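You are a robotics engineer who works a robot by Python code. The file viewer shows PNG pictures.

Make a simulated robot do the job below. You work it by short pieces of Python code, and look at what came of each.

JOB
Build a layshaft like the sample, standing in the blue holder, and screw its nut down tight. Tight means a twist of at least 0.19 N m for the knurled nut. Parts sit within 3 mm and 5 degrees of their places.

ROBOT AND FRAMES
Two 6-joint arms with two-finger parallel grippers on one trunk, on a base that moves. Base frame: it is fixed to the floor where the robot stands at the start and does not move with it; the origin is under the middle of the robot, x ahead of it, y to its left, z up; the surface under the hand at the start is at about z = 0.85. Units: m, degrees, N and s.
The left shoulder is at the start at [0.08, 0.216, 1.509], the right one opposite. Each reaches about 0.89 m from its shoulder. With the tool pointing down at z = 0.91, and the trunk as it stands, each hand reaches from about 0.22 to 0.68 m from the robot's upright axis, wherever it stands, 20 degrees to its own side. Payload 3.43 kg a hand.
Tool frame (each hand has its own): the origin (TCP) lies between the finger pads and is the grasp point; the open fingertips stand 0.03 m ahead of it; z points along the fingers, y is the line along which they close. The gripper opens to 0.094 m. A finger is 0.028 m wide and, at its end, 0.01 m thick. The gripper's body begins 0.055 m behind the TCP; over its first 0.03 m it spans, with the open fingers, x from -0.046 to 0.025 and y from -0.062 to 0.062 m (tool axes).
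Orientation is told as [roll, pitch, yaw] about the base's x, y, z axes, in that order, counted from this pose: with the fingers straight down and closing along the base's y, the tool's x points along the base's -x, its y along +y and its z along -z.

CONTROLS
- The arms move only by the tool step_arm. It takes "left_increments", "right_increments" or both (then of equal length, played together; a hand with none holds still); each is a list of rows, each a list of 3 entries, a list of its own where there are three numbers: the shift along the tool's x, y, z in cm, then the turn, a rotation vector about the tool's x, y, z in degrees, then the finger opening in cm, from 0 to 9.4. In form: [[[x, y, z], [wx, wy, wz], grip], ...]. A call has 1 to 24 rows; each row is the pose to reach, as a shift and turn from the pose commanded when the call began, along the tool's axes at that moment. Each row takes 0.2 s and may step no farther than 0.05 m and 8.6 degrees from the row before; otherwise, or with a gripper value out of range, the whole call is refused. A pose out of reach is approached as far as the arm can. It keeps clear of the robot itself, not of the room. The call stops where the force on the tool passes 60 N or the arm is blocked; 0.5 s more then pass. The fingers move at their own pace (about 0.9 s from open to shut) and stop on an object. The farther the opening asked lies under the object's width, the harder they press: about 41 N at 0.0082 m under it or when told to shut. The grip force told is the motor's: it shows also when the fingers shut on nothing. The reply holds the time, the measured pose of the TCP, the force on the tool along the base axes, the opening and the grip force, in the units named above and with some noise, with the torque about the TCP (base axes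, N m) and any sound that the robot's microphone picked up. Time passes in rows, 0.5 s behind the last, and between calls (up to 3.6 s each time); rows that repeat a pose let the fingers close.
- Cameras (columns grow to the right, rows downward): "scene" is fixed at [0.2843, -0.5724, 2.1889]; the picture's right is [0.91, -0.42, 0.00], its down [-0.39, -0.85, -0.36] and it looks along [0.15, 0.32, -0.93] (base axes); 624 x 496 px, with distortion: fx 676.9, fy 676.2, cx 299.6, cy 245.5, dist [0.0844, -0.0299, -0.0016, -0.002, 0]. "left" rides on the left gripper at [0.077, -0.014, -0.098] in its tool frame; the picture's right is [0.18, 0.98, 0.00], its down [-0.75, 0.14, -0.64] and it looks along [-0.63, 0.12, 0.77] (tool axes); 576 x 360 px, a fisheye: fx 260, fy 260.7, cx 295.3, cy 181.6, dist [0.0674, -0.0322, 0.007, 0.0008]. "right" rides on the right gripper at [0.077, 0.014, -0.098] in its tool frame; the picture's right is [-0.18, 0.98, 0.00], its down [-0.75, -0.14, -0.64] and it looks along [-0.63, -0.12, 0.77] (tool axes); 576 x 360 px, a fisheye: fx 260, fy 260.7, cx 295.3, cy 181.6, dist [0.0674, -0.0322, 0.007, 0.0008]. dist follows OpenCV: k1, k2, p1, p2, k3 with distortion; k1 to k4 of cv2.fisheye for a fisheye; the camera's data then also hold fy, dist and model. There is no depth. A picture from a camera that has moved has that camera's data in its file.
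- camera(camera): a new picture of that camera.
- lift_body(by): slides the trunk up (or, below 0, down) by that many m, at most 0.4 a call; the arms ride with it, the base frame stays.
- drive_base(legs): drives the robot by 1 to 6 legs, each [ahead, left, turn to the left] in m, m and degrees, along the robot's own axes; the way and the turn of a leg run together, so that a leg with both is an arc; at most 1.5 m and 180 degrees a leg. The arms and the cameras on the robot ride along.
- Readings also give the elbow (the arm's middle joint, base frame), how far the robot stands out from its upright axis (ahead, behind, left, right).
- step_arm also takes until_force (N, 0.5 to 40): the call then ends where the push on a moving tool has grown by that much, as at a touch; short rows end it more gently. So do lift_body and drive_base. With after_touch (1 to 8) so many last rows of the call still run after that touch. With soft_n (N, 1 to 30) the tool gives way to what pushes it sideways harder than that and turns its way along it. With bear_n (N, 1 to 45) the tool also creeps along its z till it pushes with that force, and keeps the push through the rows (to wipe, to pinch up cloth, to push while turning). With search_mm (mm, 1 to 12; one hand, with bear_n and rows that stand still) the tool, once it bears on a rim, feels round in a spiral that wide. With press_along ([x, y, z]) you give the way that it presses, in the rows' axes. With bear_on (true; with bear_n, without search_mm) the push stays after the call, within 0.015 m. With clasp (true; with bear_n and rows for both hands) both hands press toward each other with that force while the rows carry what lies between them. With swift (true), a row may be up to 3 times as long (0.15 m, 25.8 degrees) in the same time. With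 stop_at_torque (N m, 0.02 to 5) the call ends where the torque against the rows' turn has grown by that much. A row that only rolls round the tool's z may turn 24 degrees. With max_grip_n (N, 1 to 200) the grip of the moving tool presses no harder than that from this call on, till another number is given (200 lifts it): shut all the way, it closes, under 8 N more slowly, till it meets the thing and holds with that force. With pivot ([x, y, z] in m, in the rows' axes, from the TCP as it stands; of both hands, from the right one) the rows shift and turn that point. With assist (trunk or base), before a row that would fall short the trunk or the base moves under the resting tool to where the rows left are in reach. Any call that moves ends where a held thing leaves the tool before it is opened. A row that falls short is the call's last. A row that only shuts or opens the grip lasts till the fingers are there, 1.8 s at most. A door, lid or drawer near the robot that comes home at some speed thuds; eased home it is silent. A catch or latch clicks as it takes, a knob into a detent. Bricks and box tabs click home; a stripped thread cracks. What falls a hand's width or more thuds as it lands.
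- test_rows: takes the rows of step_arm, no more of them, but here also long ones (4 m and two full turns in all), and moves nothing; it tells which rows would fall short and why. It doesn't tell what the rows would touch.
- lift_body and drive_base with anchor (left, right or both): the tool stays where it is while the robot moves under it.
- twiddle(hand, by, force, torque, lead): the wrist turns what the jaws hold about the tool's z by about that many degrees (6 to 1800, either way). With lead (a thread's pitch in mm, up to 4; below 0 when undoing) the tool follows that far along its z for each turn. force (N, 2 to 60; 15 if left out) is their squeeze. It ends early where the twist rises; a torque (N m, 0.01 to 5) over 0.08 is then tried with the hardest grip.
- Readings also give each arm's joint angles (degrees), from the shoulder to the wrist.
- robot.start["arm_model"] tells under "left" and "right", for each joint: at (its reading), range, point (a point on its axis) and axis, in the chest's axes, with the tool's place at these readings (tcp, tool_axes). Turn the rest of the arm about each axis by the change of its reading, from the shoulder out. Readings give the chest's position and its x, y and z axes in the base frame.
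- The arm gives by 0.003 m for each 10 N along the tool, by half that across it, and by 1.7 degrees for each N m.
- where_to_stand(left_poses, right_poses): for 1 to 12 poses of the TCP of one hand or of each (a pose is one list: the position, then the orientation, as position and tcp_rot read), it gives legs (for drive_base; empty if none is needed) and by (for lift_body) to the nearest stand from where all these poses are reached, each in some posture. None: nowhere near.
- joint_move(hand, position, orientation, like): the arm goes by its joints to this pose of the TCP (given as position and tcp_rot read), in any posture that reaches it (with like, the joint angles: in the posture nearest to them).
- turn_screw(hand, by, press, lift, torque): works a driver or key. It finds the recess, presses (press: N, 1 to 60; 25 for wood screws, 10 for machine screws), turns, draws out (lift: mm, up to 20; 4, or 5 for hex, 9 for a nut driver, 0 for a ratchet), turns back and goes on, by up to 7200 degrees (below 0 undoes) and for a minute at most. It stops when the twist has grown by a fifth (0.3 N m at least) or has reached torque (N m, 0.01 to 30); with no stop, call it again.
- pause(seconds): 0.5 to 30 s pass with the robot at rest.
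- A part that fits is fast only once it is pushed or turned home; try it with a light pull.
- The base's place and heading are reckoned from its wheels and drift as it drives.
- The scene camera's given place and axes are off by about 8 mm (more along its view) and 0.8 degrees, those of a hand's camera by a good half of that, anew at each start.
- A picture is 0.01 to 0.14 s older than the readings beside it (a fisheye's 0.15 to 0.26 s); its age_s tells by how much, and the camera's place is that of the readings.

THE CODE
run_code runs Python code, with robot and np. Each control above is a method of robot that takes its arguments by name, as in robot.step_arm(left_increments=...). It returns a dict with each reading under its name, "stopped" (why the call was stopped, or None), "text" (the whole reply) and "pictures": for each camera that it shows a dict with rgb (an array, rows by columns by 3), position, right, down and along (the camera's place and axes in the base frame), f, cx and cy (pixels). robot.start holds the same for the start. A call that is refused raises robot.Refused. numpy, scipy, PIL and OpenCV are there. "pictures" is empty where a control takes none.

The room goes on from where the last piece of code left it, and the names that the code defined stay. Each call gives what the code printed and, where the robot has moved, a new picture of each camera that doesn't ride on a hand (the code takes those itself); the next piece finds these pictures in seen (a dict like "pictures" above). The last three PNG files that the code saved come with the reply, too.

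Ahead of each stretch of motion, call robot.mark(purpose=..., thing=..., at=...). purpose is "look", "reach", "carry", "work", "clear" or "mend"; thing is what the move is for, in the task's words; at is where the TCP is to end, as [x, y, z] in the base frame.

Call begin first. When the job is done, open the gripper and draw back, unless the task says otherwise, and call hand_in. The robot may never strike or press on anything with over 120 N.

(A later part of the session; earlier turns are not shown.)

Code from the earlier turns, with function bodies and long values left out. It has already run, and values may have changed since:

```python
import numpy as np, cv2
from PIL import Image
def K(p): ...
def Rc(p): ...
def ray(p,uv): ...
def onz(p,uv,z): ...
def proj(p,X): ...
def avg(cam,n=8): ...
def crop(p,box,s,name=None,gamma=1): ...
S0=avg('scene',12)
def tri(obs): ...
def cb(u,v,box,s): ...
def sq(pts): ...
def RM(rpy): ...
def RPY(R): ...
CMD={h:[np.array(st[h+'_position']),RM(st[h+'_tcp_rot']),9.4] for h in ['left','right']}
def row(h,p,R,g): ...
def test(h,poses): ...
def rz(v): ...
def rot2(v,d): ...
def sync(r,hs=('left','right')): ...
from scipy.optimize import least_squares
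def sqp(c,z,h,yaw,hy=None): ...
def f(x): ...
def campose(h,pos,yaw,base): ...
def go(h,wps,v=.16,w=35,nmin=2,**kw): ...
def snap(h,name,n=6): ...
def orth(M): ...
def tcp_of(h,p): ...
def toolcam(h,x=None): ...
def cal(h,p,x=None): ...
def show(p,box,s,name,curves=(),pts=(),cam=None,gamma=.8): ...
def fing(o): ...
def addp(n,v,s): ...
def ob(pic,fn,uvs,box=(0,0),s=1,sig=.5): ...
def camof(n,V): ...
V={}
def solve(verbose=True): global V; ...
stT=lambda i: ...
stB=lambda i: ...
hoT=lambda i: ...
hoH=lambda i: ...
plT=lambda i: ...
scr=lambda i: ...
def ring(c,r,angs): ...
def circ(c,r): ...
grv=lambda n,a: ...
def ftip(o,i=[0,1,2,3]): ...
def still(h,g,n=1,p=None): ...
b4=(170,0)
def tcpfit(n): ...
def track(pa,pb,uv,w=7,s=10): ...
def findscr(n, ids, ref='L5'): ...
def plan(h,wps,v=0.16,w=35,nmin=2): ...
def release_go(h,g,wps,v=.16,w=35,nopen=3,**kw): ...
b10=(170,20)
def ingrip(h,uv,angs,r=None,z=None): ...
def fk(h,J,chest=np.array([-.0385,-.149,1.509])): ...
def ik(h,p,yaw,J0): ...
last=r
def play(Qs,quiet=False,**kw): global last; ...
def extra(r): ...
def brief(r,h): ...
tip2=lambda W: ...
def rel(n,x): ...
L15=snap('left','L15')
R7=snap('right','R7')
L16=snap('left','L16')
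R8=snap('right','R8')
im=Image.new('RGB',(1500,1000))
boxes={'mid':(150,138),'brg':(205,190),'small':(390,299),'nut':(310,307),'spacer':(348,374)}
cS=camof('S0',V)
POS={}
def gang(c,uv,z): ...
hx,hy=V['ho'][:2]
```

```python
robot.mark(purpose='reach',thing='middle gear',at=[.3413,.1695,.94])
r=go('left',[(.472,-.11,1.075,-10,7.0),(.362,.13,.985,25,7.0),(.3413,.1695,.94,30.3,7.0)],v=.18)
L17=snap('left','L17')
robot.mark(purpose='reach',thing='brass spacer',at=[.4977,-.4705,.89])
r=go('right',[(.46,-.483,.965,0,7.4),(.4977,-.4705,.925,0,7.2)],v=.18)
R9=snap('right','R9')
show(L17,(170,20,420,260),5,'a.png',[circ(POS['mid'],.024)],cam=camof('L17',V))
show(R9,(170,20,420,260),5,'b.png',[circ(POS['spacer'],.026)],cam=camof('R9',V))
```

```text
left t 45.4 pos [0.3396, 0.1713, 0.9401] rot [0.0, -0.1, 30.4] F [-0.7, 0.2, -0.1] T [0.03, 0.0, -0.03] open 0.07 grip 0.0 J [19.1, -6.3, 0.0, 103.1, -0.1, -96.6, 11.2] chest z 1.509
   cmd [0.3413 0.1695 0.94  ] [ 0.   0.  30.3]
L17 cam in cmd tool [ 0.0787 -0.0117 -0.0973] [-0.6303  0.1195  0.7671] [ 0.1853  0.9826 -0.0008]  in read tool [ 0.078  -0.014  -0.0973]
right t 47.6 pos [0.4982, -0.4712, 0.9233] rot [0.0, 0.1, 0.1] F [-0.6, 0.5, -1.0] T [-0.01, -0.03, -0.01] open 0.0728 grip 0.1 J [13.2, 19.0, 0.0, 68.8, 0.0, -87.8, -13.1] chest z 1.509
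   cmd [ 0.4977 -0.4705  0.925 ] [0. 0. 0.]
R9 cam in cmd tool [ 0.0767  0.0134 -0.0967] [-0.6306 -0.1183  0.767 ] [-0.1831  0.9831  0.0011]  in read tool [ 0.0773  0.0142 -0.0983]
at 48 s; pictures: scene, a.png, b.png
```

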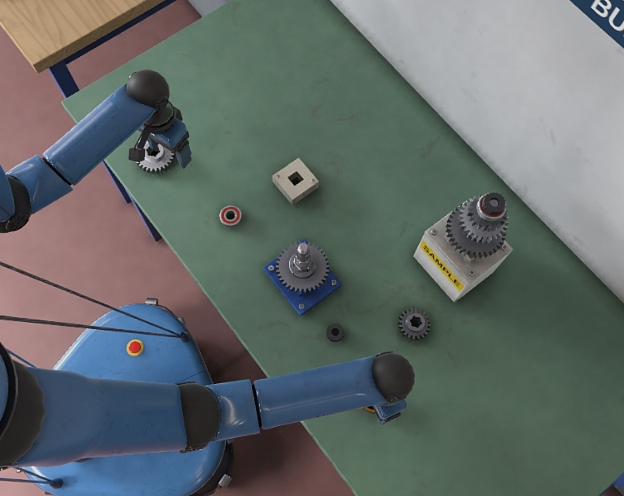

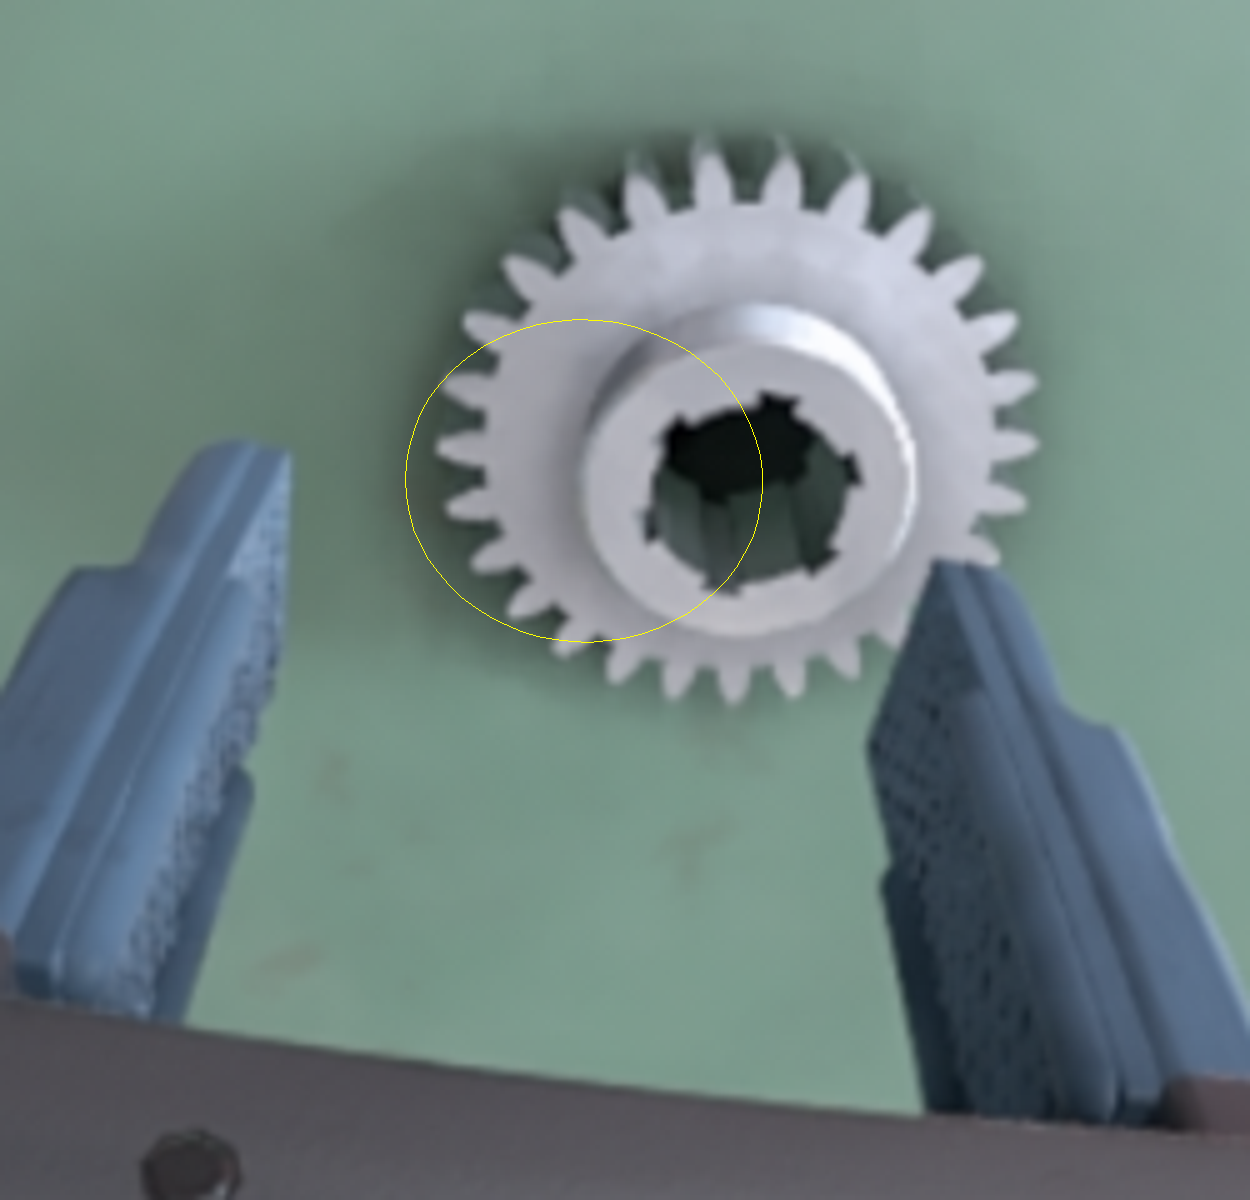

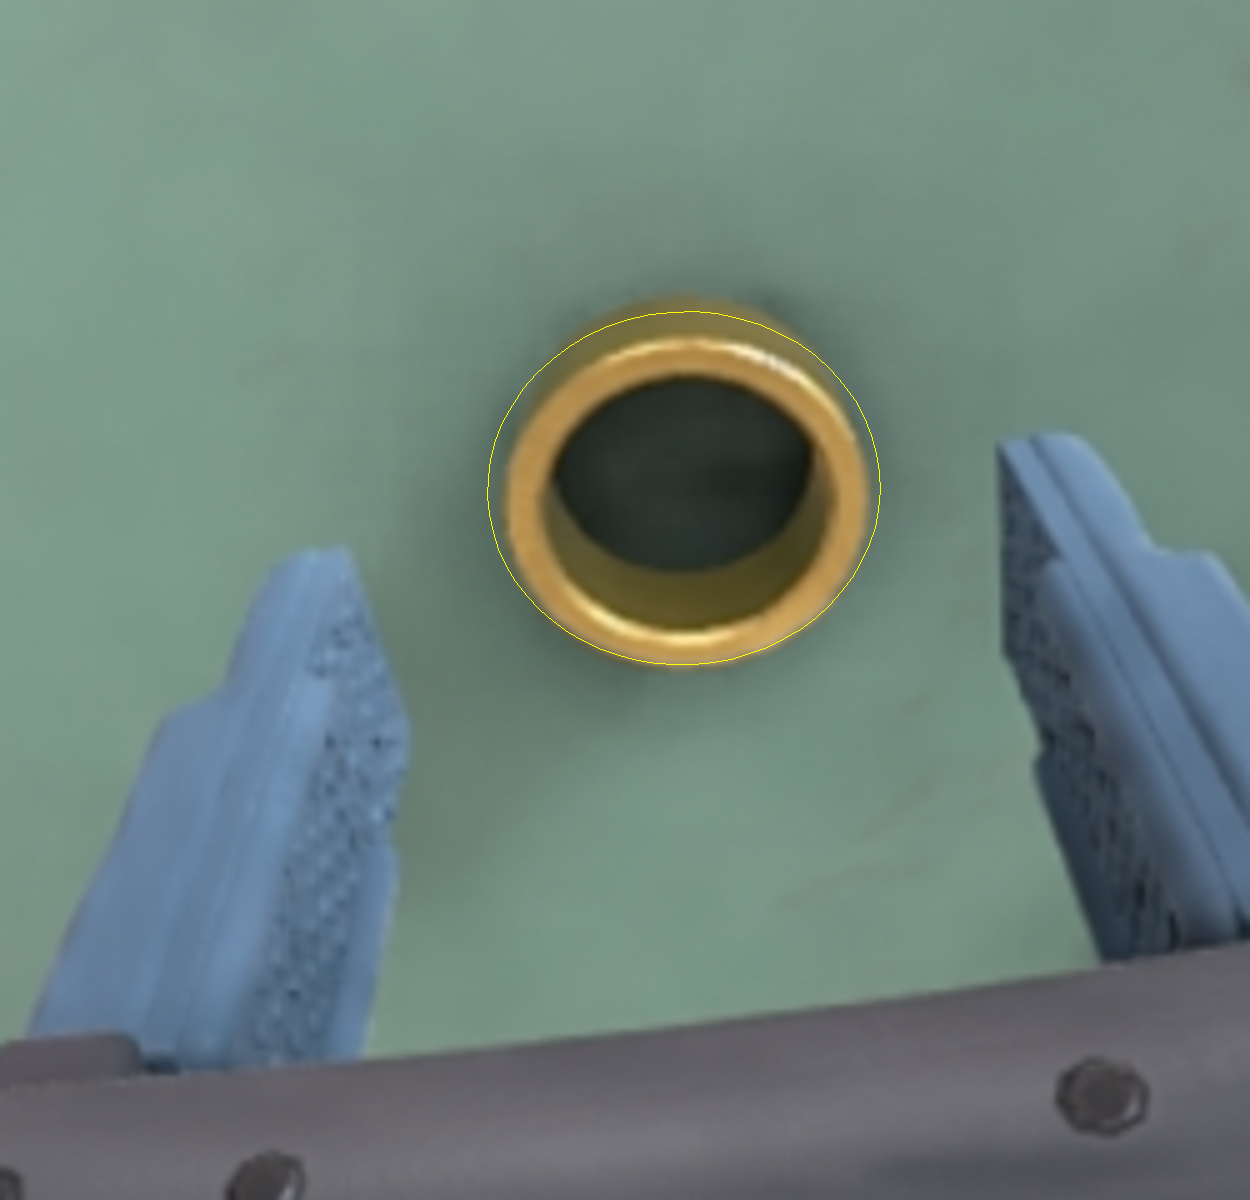

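```python
L18=snap('left','L18'); S1=avg('scene',8)
show(L18,(120,0,520,280),3.5,'a.png',[circ(POS['mid'],.024)],cam=camof('L18',V))
im=Image.new('RGB',(1440,720)); im.paste(crop(S0,(90,90,270,270),4),(0,0)); im.paste(crop(S1,(90,90,270,270),4),(720,0)); im.save('b.png')
print(last['text'])
```

```text
L18 cam in cmd tool [ 0.0784 -0.012  -0.0969] [-0.6301  0.1195  0.7673] [ 0.1852  0.9827 -0.0011]  in read tool [ 0.078  -0.0142 -0.097 ]
clock: 47.6
left_position: [0.3398, 0.1712, 0.9399]
left_tcp_rot: [0.0, 0.0, 30.3]
left_contact_force: [-0.6, 0.1, -1.6]
left_wrist_torque: [-0.02, -0.02, 0.0]
left_opening: 0.07
left_finger_force: 0.1
left_joint angles: [19.2, -6.3, 0.0, 103.0, 0.1, -96.7, 11.0]
left_elbow: [0.0384, 0.064, 1.1441]
right_position: [0.4982, -0.4712, 0.9233]
right_tcp_rot: [0.0, 0.1, 0.1]
right_contact_force: [-0.6, 0.5, -1.0]
right_wrist_torque: [-0.01, -0.03, -0.01]
right_opening: 0.0728
right_finger_force: 0.1
right_joint angles: [13.2, 19.0, 0.0, 68.8, 0.0, -87.8, -13.1]
right_elbow: [0.1934, -0.3977, 1.1789]
right joints allow a turn about the tool's z of: [180.0, -160.0]
trunk travel left (down, up): [-0.841, -0.001]
robot x, y, heading: [-0.0392, -0.1494, 0.4]
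stands out: [0.583, 0.376, 0.373, 0.374]
chest position: [-0.0389, -0.149, 1.509]
chest axes: [[1.0, 0.0022, -0.0004], [-0.0022, 1.0, 0.0001], [0.0004, -0.0001, 1.0]]
at 48 s; pictures: a.png, b.png
```

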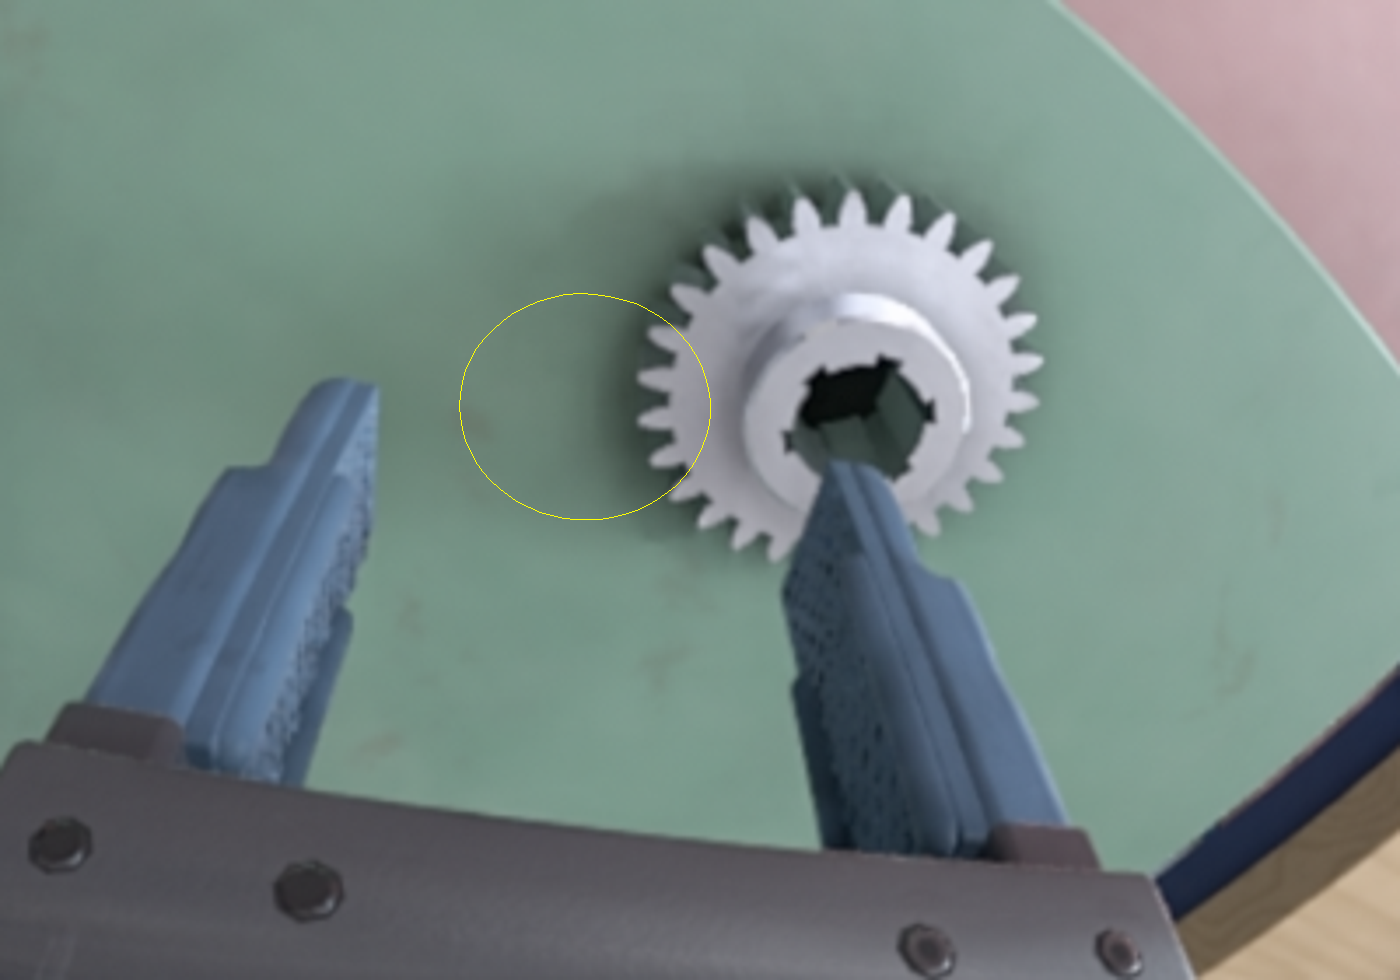

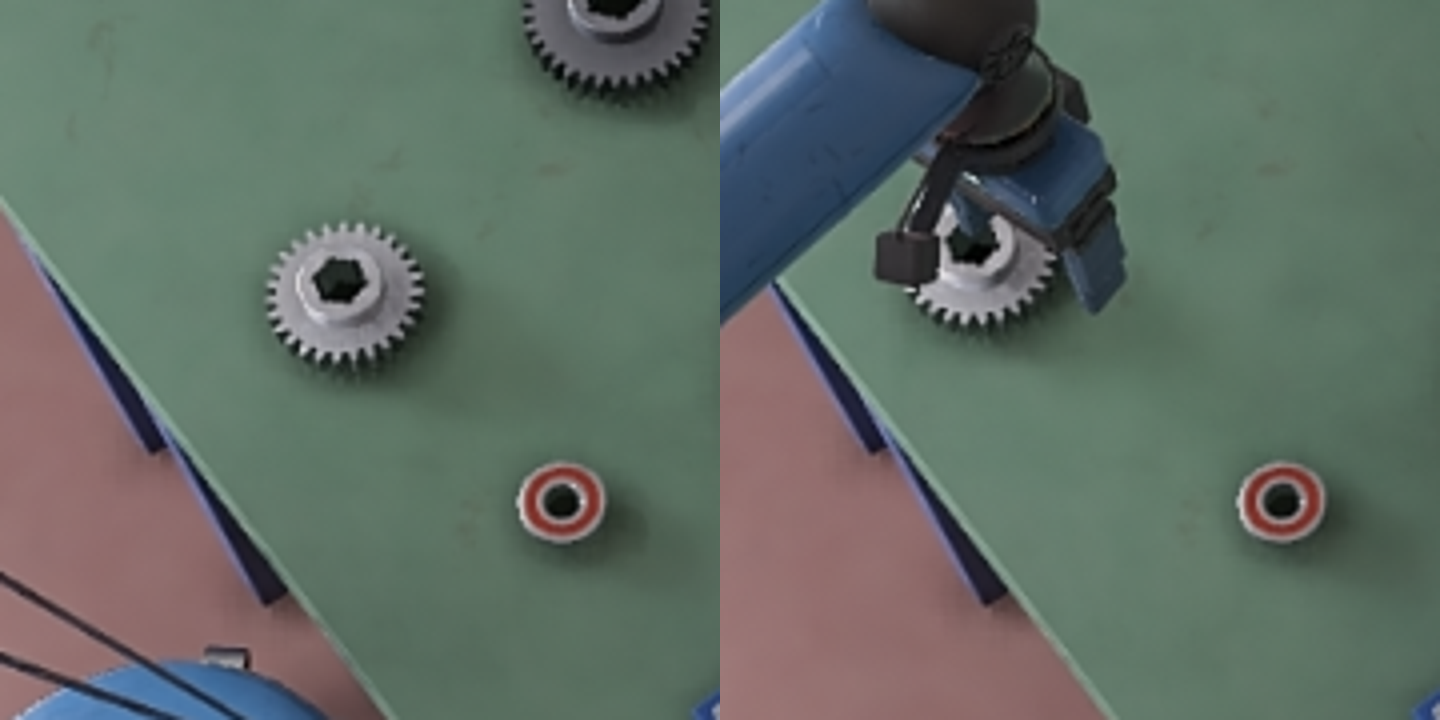

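```python
um=[cb(u,v,(120,0),3.5) for u,v in [(890,358),(934,411),(902,477),(784,440),(813,374)]]
c=camof('L18',V)
s=least_squares(lambda x:(proj(c,ring([x[0],x[1],.876],x[2],x[3]+np.array([180,120,60,-60,-120])))-um).ravel(),[.31,.21,.016,30]); print('mid',s.x,np.abs(s.fun).max())
print('scene',[onz(cS,cb(970-720,243,(90,90),4),z) for z in (.874,.878)])
def circfit(c,rings,x0):
    # rings: list of (uvs, zfun(x), rfun(x)); x[:2] centre
    f=lambda x:np.concatenate([(np.linalg.norm(np.atleast_2d(onz(c,uv,zf(x)))[:,:2]-x[:2],axis=1)-rf(x))*1000 for uv,zf,rf in rings])
    s=least_squares(f,x0); print(s.x,s.fun); return s.x
U=lambda L,b=b10,s=5:[cb(u,v,b,s) for u,v in L]
c=camof('R9',V)
sx=circfit(c,[(U([(506,500),(868,500),(688,338),(686,670)]),lambda x:x[2]-.0005,lambda x:x[3]),(U([(688,294)]),lambda x:.85,lambda x:x[3]),(U([(683,572),(585,533),(780,533)]),lambda x:.85,lambda x:x[4]),(U([(688,376),(686,635),(541,502),(834,502)]),lambda x:x[2]-.0005,lambda x:x[4])],[.5,-.47,.87,.024,.02])
print(tcpfit('R9')[0])
```

```text
mid [ 0.3076  0.2123  0.0154 25.4296] 0.4085537399706709
scene [array([0.3056, 0.2137, 0.874 ]), array([0.3055, 0.2113, 0.878 ])]
[ 0.5003 -0.4705  0.8693  0.0246  0.0195] [-0.2806 -0.3278  0.1251  0.539  -0.0558  0.0328 -0.0438 -0.0358  0.1243 -0.357   0.1188  0.1607]
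[ 0.4981 -0.4712  0.9239]
at 48 s; pictures: none, as the robot has not moved
```

```python
CMD['right'][0]=CMD['right'][0]+[.0004,-.0004,-.0008]
r=go('right',[(.5003,-.4705,.905,0,6.8),(.5003,-.4705,.891,0,6.4)],v=.05)
r=play({'right':still('right',0,3)})
R10=snap('right','R10'); L19=snap('left','L19')
print('mid moved',track(L18,L19,um)-um)
crop(R10,(170,40,450,270),5,'b.png',.8)
print(test('right',[(.51,-.42,.98,4),(.505,-.28,1.08,15),(.482,-.183,1.084,21),(.482,-.183,.984,21)]))
```

```text
right t 49.0 pos [0.4998, -0.4705, 0.8923] rot [0.0, 0.0, 0.1] F [-0.1, 0.5, -0.6] T [-0.04, -0.02, -0.01] open 0.0647 grip 0.1 J [13.1, 20.7, 0.0, 60.4, 0.0, -81.1, -13.0] chest z 1.509
   cmd [ 0.5003 -0.4705  0.891 ] [0. 0. 0.]
right t 50.9 pos [0.4997, -0.4704, 0.8926] rot [0.0, 0.0, 0.1] F [-0.7, 0.0, 3.2] T [0.02, 0.01, 0.03] open 0.049 grip 40.9 J [13.1, 20.8, 0.0, 60.3, 0.0, -81.1, -13.0] chest z 1.509
   cmd [ 0.5003 -0.4705  0.891 ] [0. 0. 0.]
R10 cam in cmd tool [ 0.0771  0.0141 -0.0988] [-0.6313 -0.1173  0.7666] [-0.1832  0.9831 -0.0004]  in read tool [ 0.0765  0.0141 -0.0972]
L19 cam in cmd tool [ 0.0787 -0.0116 -0.097 ] [-0.6304  0.1192  0.7672] [ 0.1852  0.9828 -0.0006]  in read tool [ 0.078  -0.0142 -0.0969]
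mid moved [[-0.25   0.125]
 [-0.25   0.25 ]
 [-0.25   0.25 ]
 [-0.125  0.125]
 [-0.25   0.25 ]]
every row is in reach
at 51 s; pictures: scene, b.png
```

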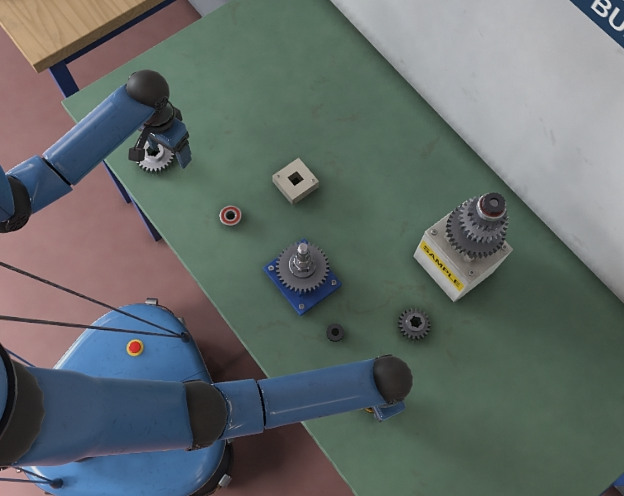

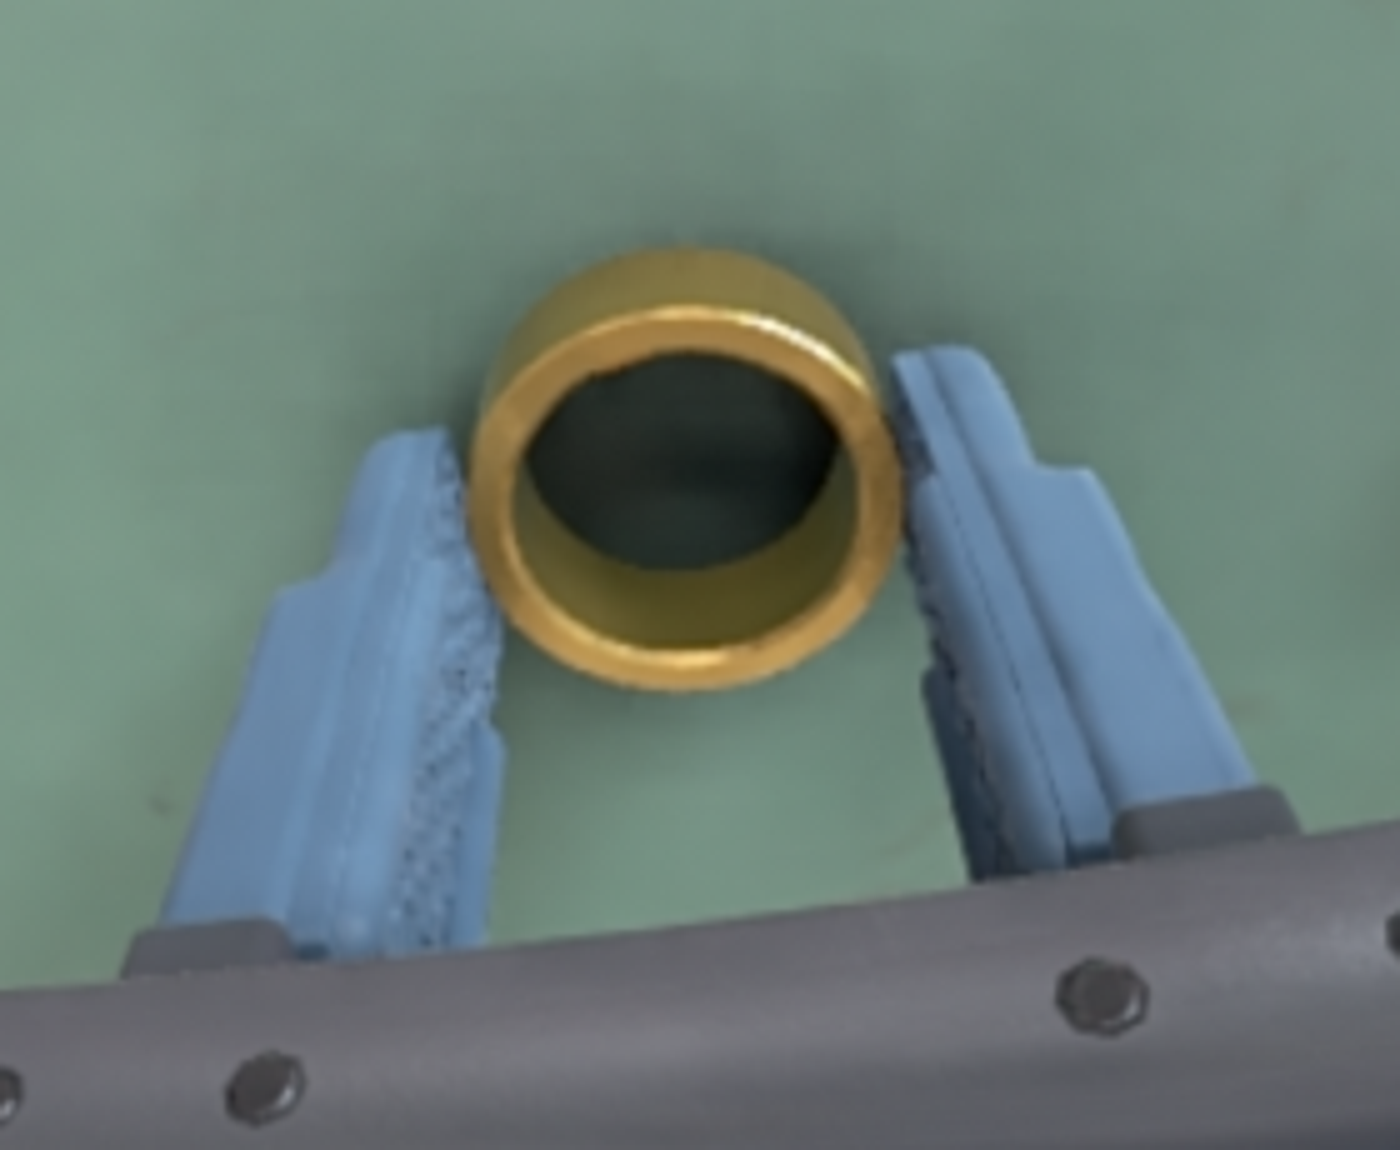

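```python
bR=(170,40)
px=circfit(toolcam('right'),[(U([(469,495),(905,495),(688,306),(686,691)],bR),lambda x:x[2],lambda x:.0246),(U([(690,245)],bR),lambda x:x[2]+.019,lambda x:.0246),(U([(688,351),(686,652),(512,500),(860,500)],bR),lambda x:x[2],lambda x:x[3]),(U([(680,570)],bR),lambda x:x[2]+.019,lambda x:x[3])],[0,0,.023,.0195])
W_=[(.5005,-.469,.915,0,0),(.513,-.39,1.01,7,0),(.516,-.26,1.087,17,0),(.491,-.196,1.087,21,0),(.4818,-.1832,1.077,21,0),(.4818,-.1832,1.062,21,0)]
t_=test('right',W_); print(t_)
if 'every row' in t_:
    robot.mark(purpose='carry',thing='brass spacer',at=[.4818,-.1832,.984])
    r=go('right',W_,v=.13)
    if not r['bad']: r=go('right',[(.4818,-.1832,1.035,21,0)],v=.025,until_force=6)
    R11=snap('right','R11')
    crop(R11,(170,0,450,270),5,'b.png',.8)
```

```text
[0.0021 0.0003 0.0222 0.0196] [-0.3533 -0.2156  0.2782  0.5005 -0.0079  0.3295 -0.4766 -0.0972 -0.2289  0.4731]
every row is in reach
right t 54.9 pos [0.4818, -0.181, 1.0619] rot [0.0, 0.1, 20.7] F [-0.5, 0.2, -0.8] T [-0.03, 0.0, 0.02] open 0.049 grip 40.5 J [-22.4, 21.6, 0.0, 89.9, -0.1, -111.5, 1.7] chest z 1.509
   cmd [ 0.4818 -0.1832  1.062 ] [ 0.  0. 21.]
right t 56.6 pos [0.4807, -0.1831, 1.0353] rot [0.0, 0.2, 20.7] F [0.1, -0.2, -1.0] T [0.01, 0.01, -0.01] open 0.049 grip 41.2 J [-22.3, 20.5, 0.0, 86.6, -0.1, -107.1, 1.6] chest z 1.509
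   cmd [ 0.4818 -0.1832  1.035 ] [ 0.  0. 21.]
R11 cam in cmd tool [ 0.0776  0.0161 -0.0979] [-0.6296 -0.1223  0.7673] [-0.1892  0.9819  0.0014]  in read tool [ 0.077   0.0152 -0.0973]
at 57 s; pictures: scene, b.png
```

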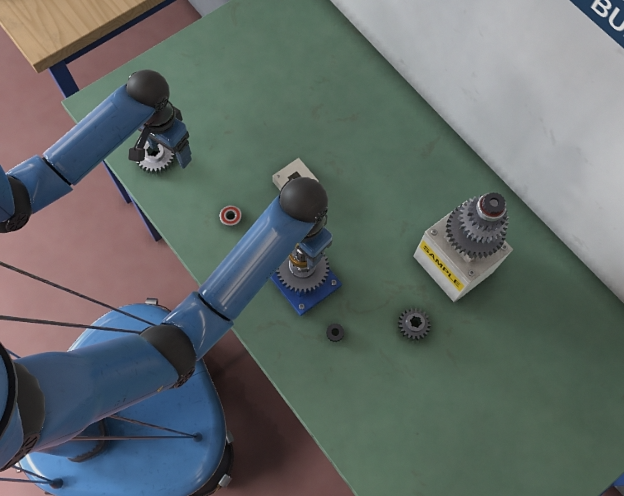

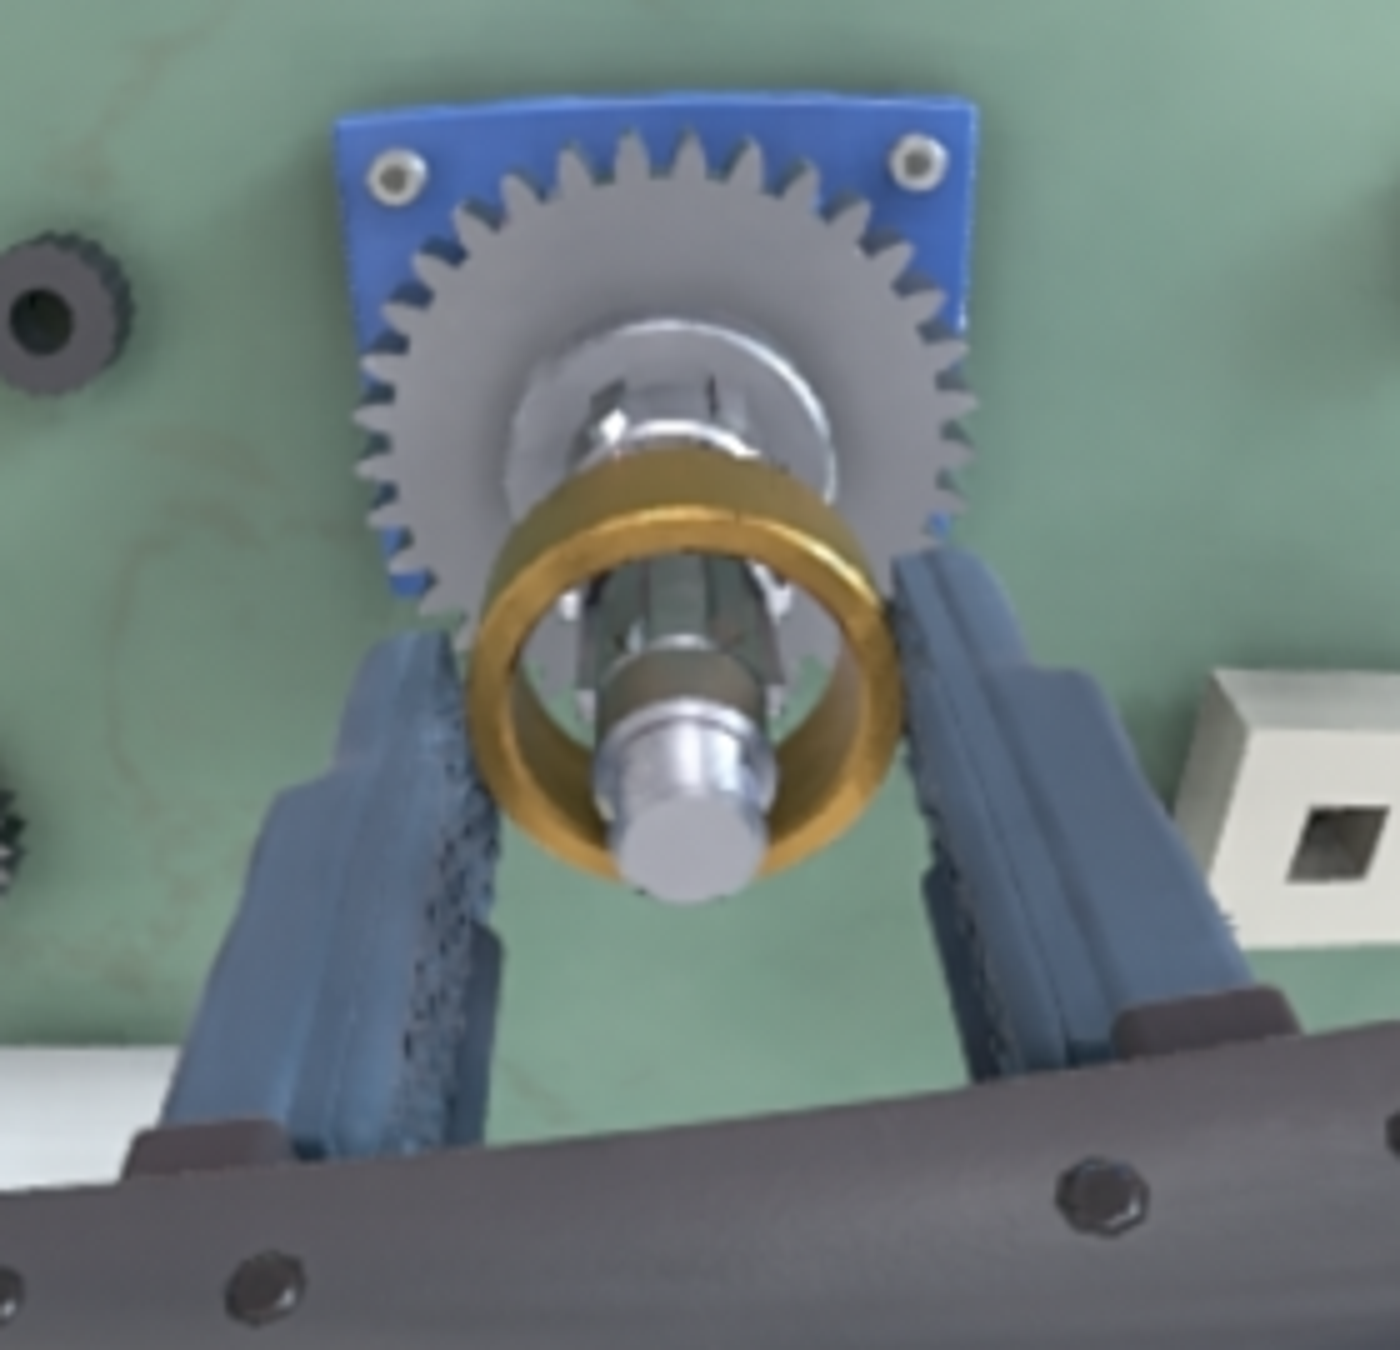

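```python
bR0=(170,0)
ob('R11',scr([0,1]),[(395,179),(917,163)],bR0,5,.25); ob('R11',tip2,[(689,849)],bR0,5,.3); ob('R11',lambda W:W['nut'],[(41,321)],bR0,5,.3)
ob('R11',plT([0,1]),[(335,127),(977,105)],bR0,5,.6); ob('R11',stT([0]),[(1250,727)],bR0,5,.5); ob('R11',stB([0]),[(1212,668)],bR0,5,.5)
ob('R11',lambda W:W['st'][:3],[(1338,844)],bR0,5,.5)
ob('TR',ftip(.0728),[(349,547),(411,735),(996,443),(1003,655)],b10,5,.6)
ob('TR',ftip(.049,[0,2]),[(447,427),(892,356)],bR,5,.6)
solve(False)
c=camof('R9',V)
sx=circfit(c,[(U([(506,500),(868,500),(688,338),(686,670)]),lambda x:x[2]-.0005,lambda x:x[3]),(U([(688,294)]),lambda x:.85,lambda x:x[3]),(U([(683,572),(585,533),(780,533)]),lambda x:.85,lambda x:x[4]),(U([(688,376),(686,635),(541,502),(834,502)]),lambda x:x[2]-.0005,lambda x:x[4])],[.5,-.47,.87,.024,.02])
px=circfit(toolcam('right'),[(U([(469,495),(905,495),(688,306),(686,691)],bR),lambda x:x[2],lambda x:.0246),(U([(690,245)],bR),lambda x:x[2]+.019,lambda x:.0246),(U([(688,351),(686,652),(512,500),(860,500)],bR),lambda x:x[2],lambda x:x[3]),(U([(680,570)],bR),lambda x:x[2]+.019,lambda x:x[3])],[0,0,.023,.0195])
px2=circfit(toolcam('right'),[(U([(469,495),(905,495),(688,306),(686,691)],bR),lambda x:x[2],lambda x:x[4]),(U([(690,245)],bR),lambda x:.0428,lambda x:x[4]),(U([(688,351),(686,652),(512,500),(860,500)],bR),lambda x:x[2],lambda x:x[3]),(U([(680,570)],bR),lambda x:.0428,lambda x:x[3])],[0,0,.023,.0195,.0246])
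rel('R11',px); rel('R11',px2)
```

```text
left [-0.001   0.0031  0.0008 -0.0013 -0.0038 -0.0004] +- [0.0006 0.0003 0.0011 0.0017 0.0026 0.0015]
right [ 0.0001 -0.0056 -0.0046  0.0053  0.0048 -0.0008] +- [0.0006 0.0004 0.0011 0.002  0.0027 0.0014]
S0 [ 0.0022 -0.0001  0.0147 -0.0091 -0.0001 -0.0057] +- [0.0057 0.005  0.005  0.0041 0.0043 0.002 ]
drift [-0.0005  0.002   0.0008] +- [0.0009 0.0014 0.0021]
tz [0.8496] +- [0.0014]
yaw [12.2533] +- [0.0905]
st [0.5606 0.0179 0.8794 0.0362] +- [0.0008 0.0004 0.0013 0.0001]
tip [0.5608 0.0181 1.0252] +- [0.0008 0.0004 0.0012]
ho [ 0.4816 -0.1831  0.8896  0.0339  0.0137] +- [0.0007 0.0004 0.0012 0.0002 0.0005]
pl [0.8609 0.0543 0.0643] +- [0.0014 0.0003 0.0003]
sc [0.8649 0.0419 0.0521] +- [0.0012 0.0001 0.0001]
big [ 0.551   0.2748  0.8782  0.0195 20.013 ] +- [0.0009 0.0006 0.0016 0.0002 0.2579]
fw [0.0139 0.0302 0.0009] +- [0.0001 0.0007 0.0003]
tip2 [ 0.4818 -0.183   1.035 ] +- [0.0007 0.0003 0.01  ]
nut [ 0.4905 -0.3201  0.862 ] +- [0.0008 0.0006 0.0015]
[('TL', 0.49), ('TL', 0.28), ('TL', 0.27), ('L1', 0.89), ('L1', 0.23), ('L1', 0.53), ('L1', 0.24), ('L2', 0.33), ('L2', 0.16), ('L2', 0.16), ('L2', 0.1), ('L2', 0.14), ('L2', 0.11), ('L2', 0.33), ('L0', 0.3), ('L0', 0.2), ('L1', 0.23), ('L2', 0.22), ('L0', 0.31), ('S0', 0.1), ('S0', 0.25), ('S0', 0.38), ('S0', 0.11), ('S0', 0.43), ('S0', 0.51), ('R1', 0.14), ('R1', 0.28), ('R0', 0.14), ('R0', 0.54), ('R0', 0.52), ('R0', 0.46), ('TR', 0.37), ('TR', 0.31), ('L3', 0.27), ('L3', 0.24), ('L3', 0.17), ('TL', 0.42), ('L4', 0.24), ('L4', 0.23), ('L4', 0.17), ('L5', 0.21), ('L5', 0.63), ('L5', 0.27), ('R3', 0.2), ('R3', 0.24), ('L7', 0.11), ('L8', 0.13), ('L10', 0.15), ('L9', 0.14), ('L9', 0.06), ('L13', 0.74), ('L13', 0.21), ('L13', 0.17), ('L14', 0.13), ('L14', 0.1), ('R8', 0.16), ('R8',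 0.28), ('L16', 0.07), ('L16', 0.06), ('S0', 0.24), ('L14', 0.09), ('L5', 0.09), ('R0', 1.46), ('R11', 0.11), ('R11', 0.15), ('R11', 0.04), ('R11', 0.52), ('R11', 0.28), ('R11', 0.21), ('R11', 0.17), ('TR', 0.47), ('TR', 0.13)]
[ 0.5    -0.4705  0.8694  0.0246  0.0195] [-0.2493 -0.3099  0.0943  0.5096 -0.0447  0.0194 -0.0508 -0.0046  0.0926 -0.3728  0.1451  0.171 ]
[0.0023 0.0002 0.022  0.0195] [-0.3372 -0.1986  0.2105  0.4752  0.018   0.2909 -0.4538 -0.056  -0.1906  0.4095]
[0.001  0.0001 0.0243 0.0198 0.0251] [-0.4186 -0.2812  0.0363  0.5336  0.1299  0.2736 -0.2572  0.0241 -0.1169  0.0764]
R11 tcp [ 0.4813 -0.1825  1.0362] [ 0.0428  0.0867 20.6895] tip in tool [-0.0003 -0.0006  0.0008] part world [ 0.4791 -0.1831  1.0142] tip [ 0.4818 -0.183   1.0354] holder [ 0.4816 -0.1831]
R11 tcp [ 0.4813 -0.1825  1.0362] [ 0.0428  0.0867 20.6895] tip in tool [-0.0003 -0.0006  0.0008] part world [ 0.4803 -0.1827  1.0119] tip [ 0.4818 -0.183   1.0354] holder [ 0.4816 -0.1831]
at 57 s; pictures: none, as the robot has not moved
```

```python
CMD['right'][0]=np.array([.4812,-.1826,1.0357]); CMD['right'][1]=RM([0,.05,20.8])
r=go('right',[(.4826,-.1828,1.03,20.8,0),(.4826,-.1828,.9835,20.8,0)],v=.022,until_force=7)
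R12=snap('right','R12')
crop(R12,(170,0,450,270),4,'b.png',.8)
```

```text
right t 59.7 pos [0.484, -0.182, 0.9832] rot [0.1, 0.2, 20.7] F [-2.4, 1.8, 0.4] T [0.07, 0.1, -0.01] open 0.049 grip 40.8 J [-22.2, 20.1, 0.0, 77.8, 0.0, -98.0, 1.5] chest z 1.509
   cmd [ 0.4826 -0.1828  0.9835] [ 0.   0.  20.8]
R12 cam in cmd tool [ 0.0758  0.0138 -0.0971] [-0.6292 -0.1167  0.7684] [-0.1833  0.9831 -0.0009]  in read tool [ 0.0778  0.0136 -0.0971]
at 60 s; pictures: scene, b.png
```

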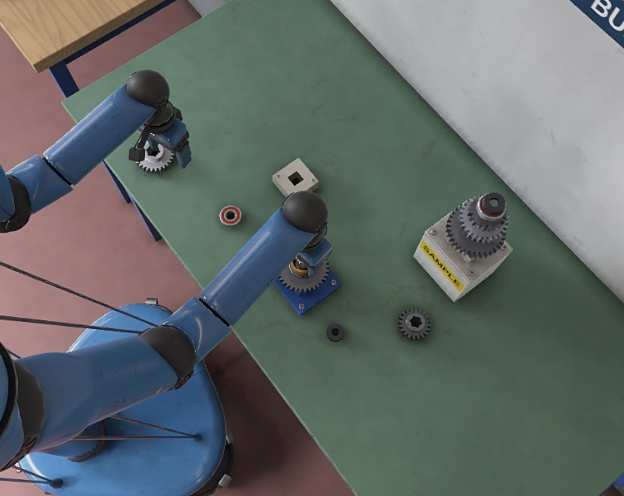

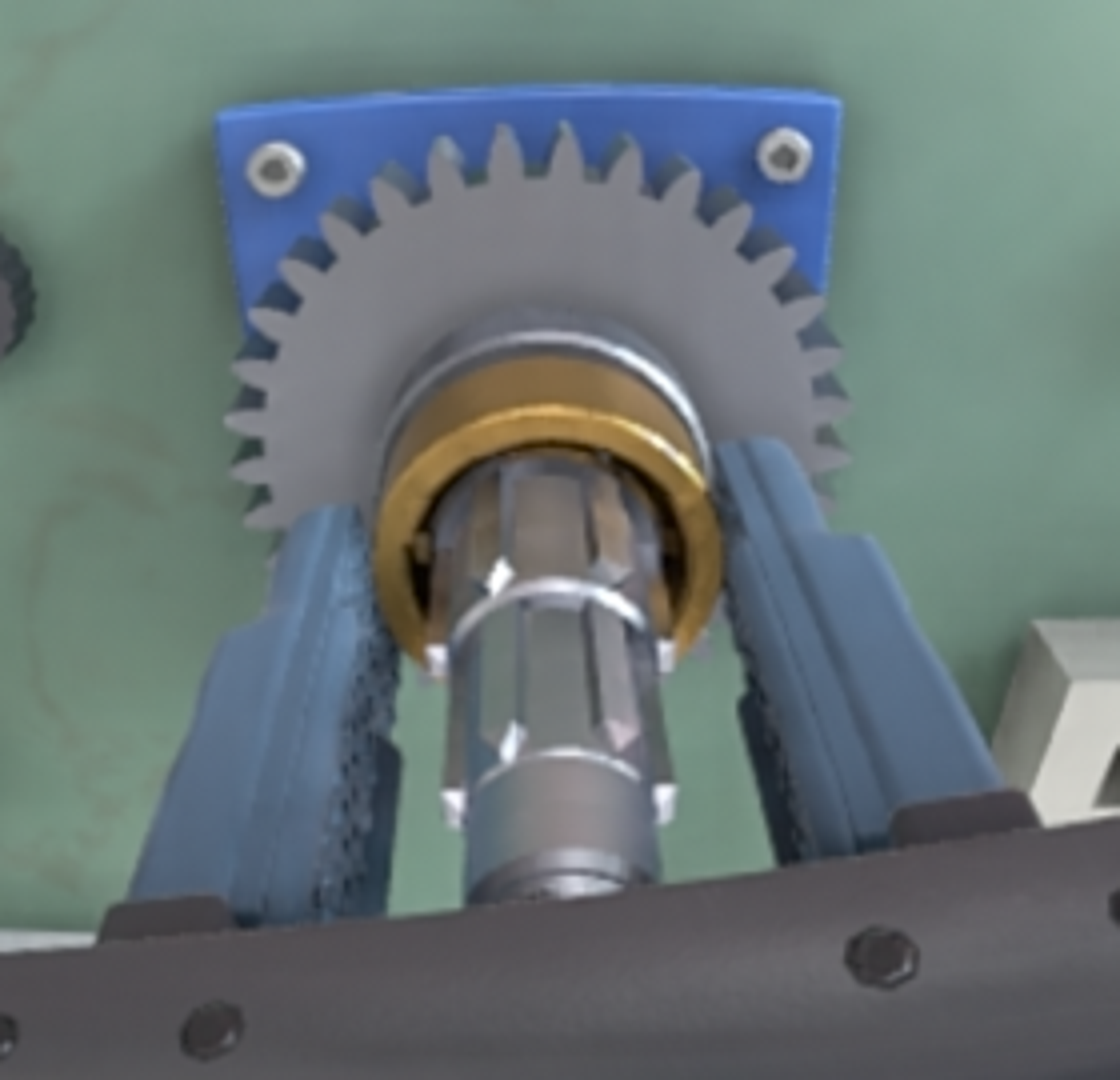

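```python
ob('R12',scr([0,1]),[(274,170),(785,157)],bR0,4,.25)
robot.mark(purpose='clear',thing='brass spacer',at=[.4826,-.1828,1.076])
r=release_go('right',6.5,[(.4826,-.1828,1.076,20.8,6.5)],v=.12)
R13=snap('right','R13')
W_=[(.52,-.235,1.075,15,6.5),(.6435,-.3725,1.035,0,6.5)]
t_=test('right',W_); print(t_)
if 'every row' in t_:
    robot.mark(purpose='reach',thing='small gear',at=[.6435,-.3725,1.035])
    r=go('right',W_,v=.16)
    R14=snap('right','R14'); crop(R14,(0,0,576,360),2.5,'r.png',.85)
crop(R13,(200,0,400,180),6,'b.png',.8)
L20=snap('left','L20'); print('mid moved',track(L18,L20,um)-um)
```

```text
right t 62.3 pos [0.4851, -0.1818, 1.0759] rot [0.1, 0.2, 20.7] F [0.5, -0.1, 0.4] T [-0.01, -0.01, 0.0] open 0.065 grip 0.0 J [-22.2, 22.6, 0.0, 90.8, 0.0, -113.5, 1.5] chest z 1.509
   cmd [ 0.4826 -0.1828  1.076 ] [ 0.   0.  20.8]
R13 cam in cmd tool [ 0.0742  0.016  -0.099 ] [-0.6296 -0.1176  0.768 ] [-0.1834  0.983   0.0003]  in read tool [ 0.0772  0.016  -0.0988]
every row is in reach
right t 64.7 pos [0.6439, -0.3706, 1.0326] rot [-0.1, 0.0, 0.1] F [0.9, -0.3, -0.4] T [0.0, 0.03, 0.0] open 0.065 grip 0.0 J [0.7, 46.1, 0.0, 42.2, -0.1, -88.2, -0.7] chest z 1.509
   cmd [ 0.6435 -0.3725  1.035 ] [0. 0. 0.]
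R14 cam in cmd tool [ 0.0762  0.0159 -0.0957] [-0.6323 -0.1189  0.7656] [-0.181   0.9835  0.0032]  in read tool [ 0.0766  0.014  -0.0981]
L20 cam in cmd tool [ 0.0784 -0.012  -0.0968] [-0.6301  0.1195  0.7674] [ 0.1852  0.9827 -0.0011]  in read tool [ 0.078  -0.0142 -0.097 ]
mid moved [[0.375 0.125]
 [0.25  0.125]
 [0.25  0.125]
 [0.375 0.125]
 [0.5   0.125]]
at 65 s; pictures: scene, r.png, b.png
```

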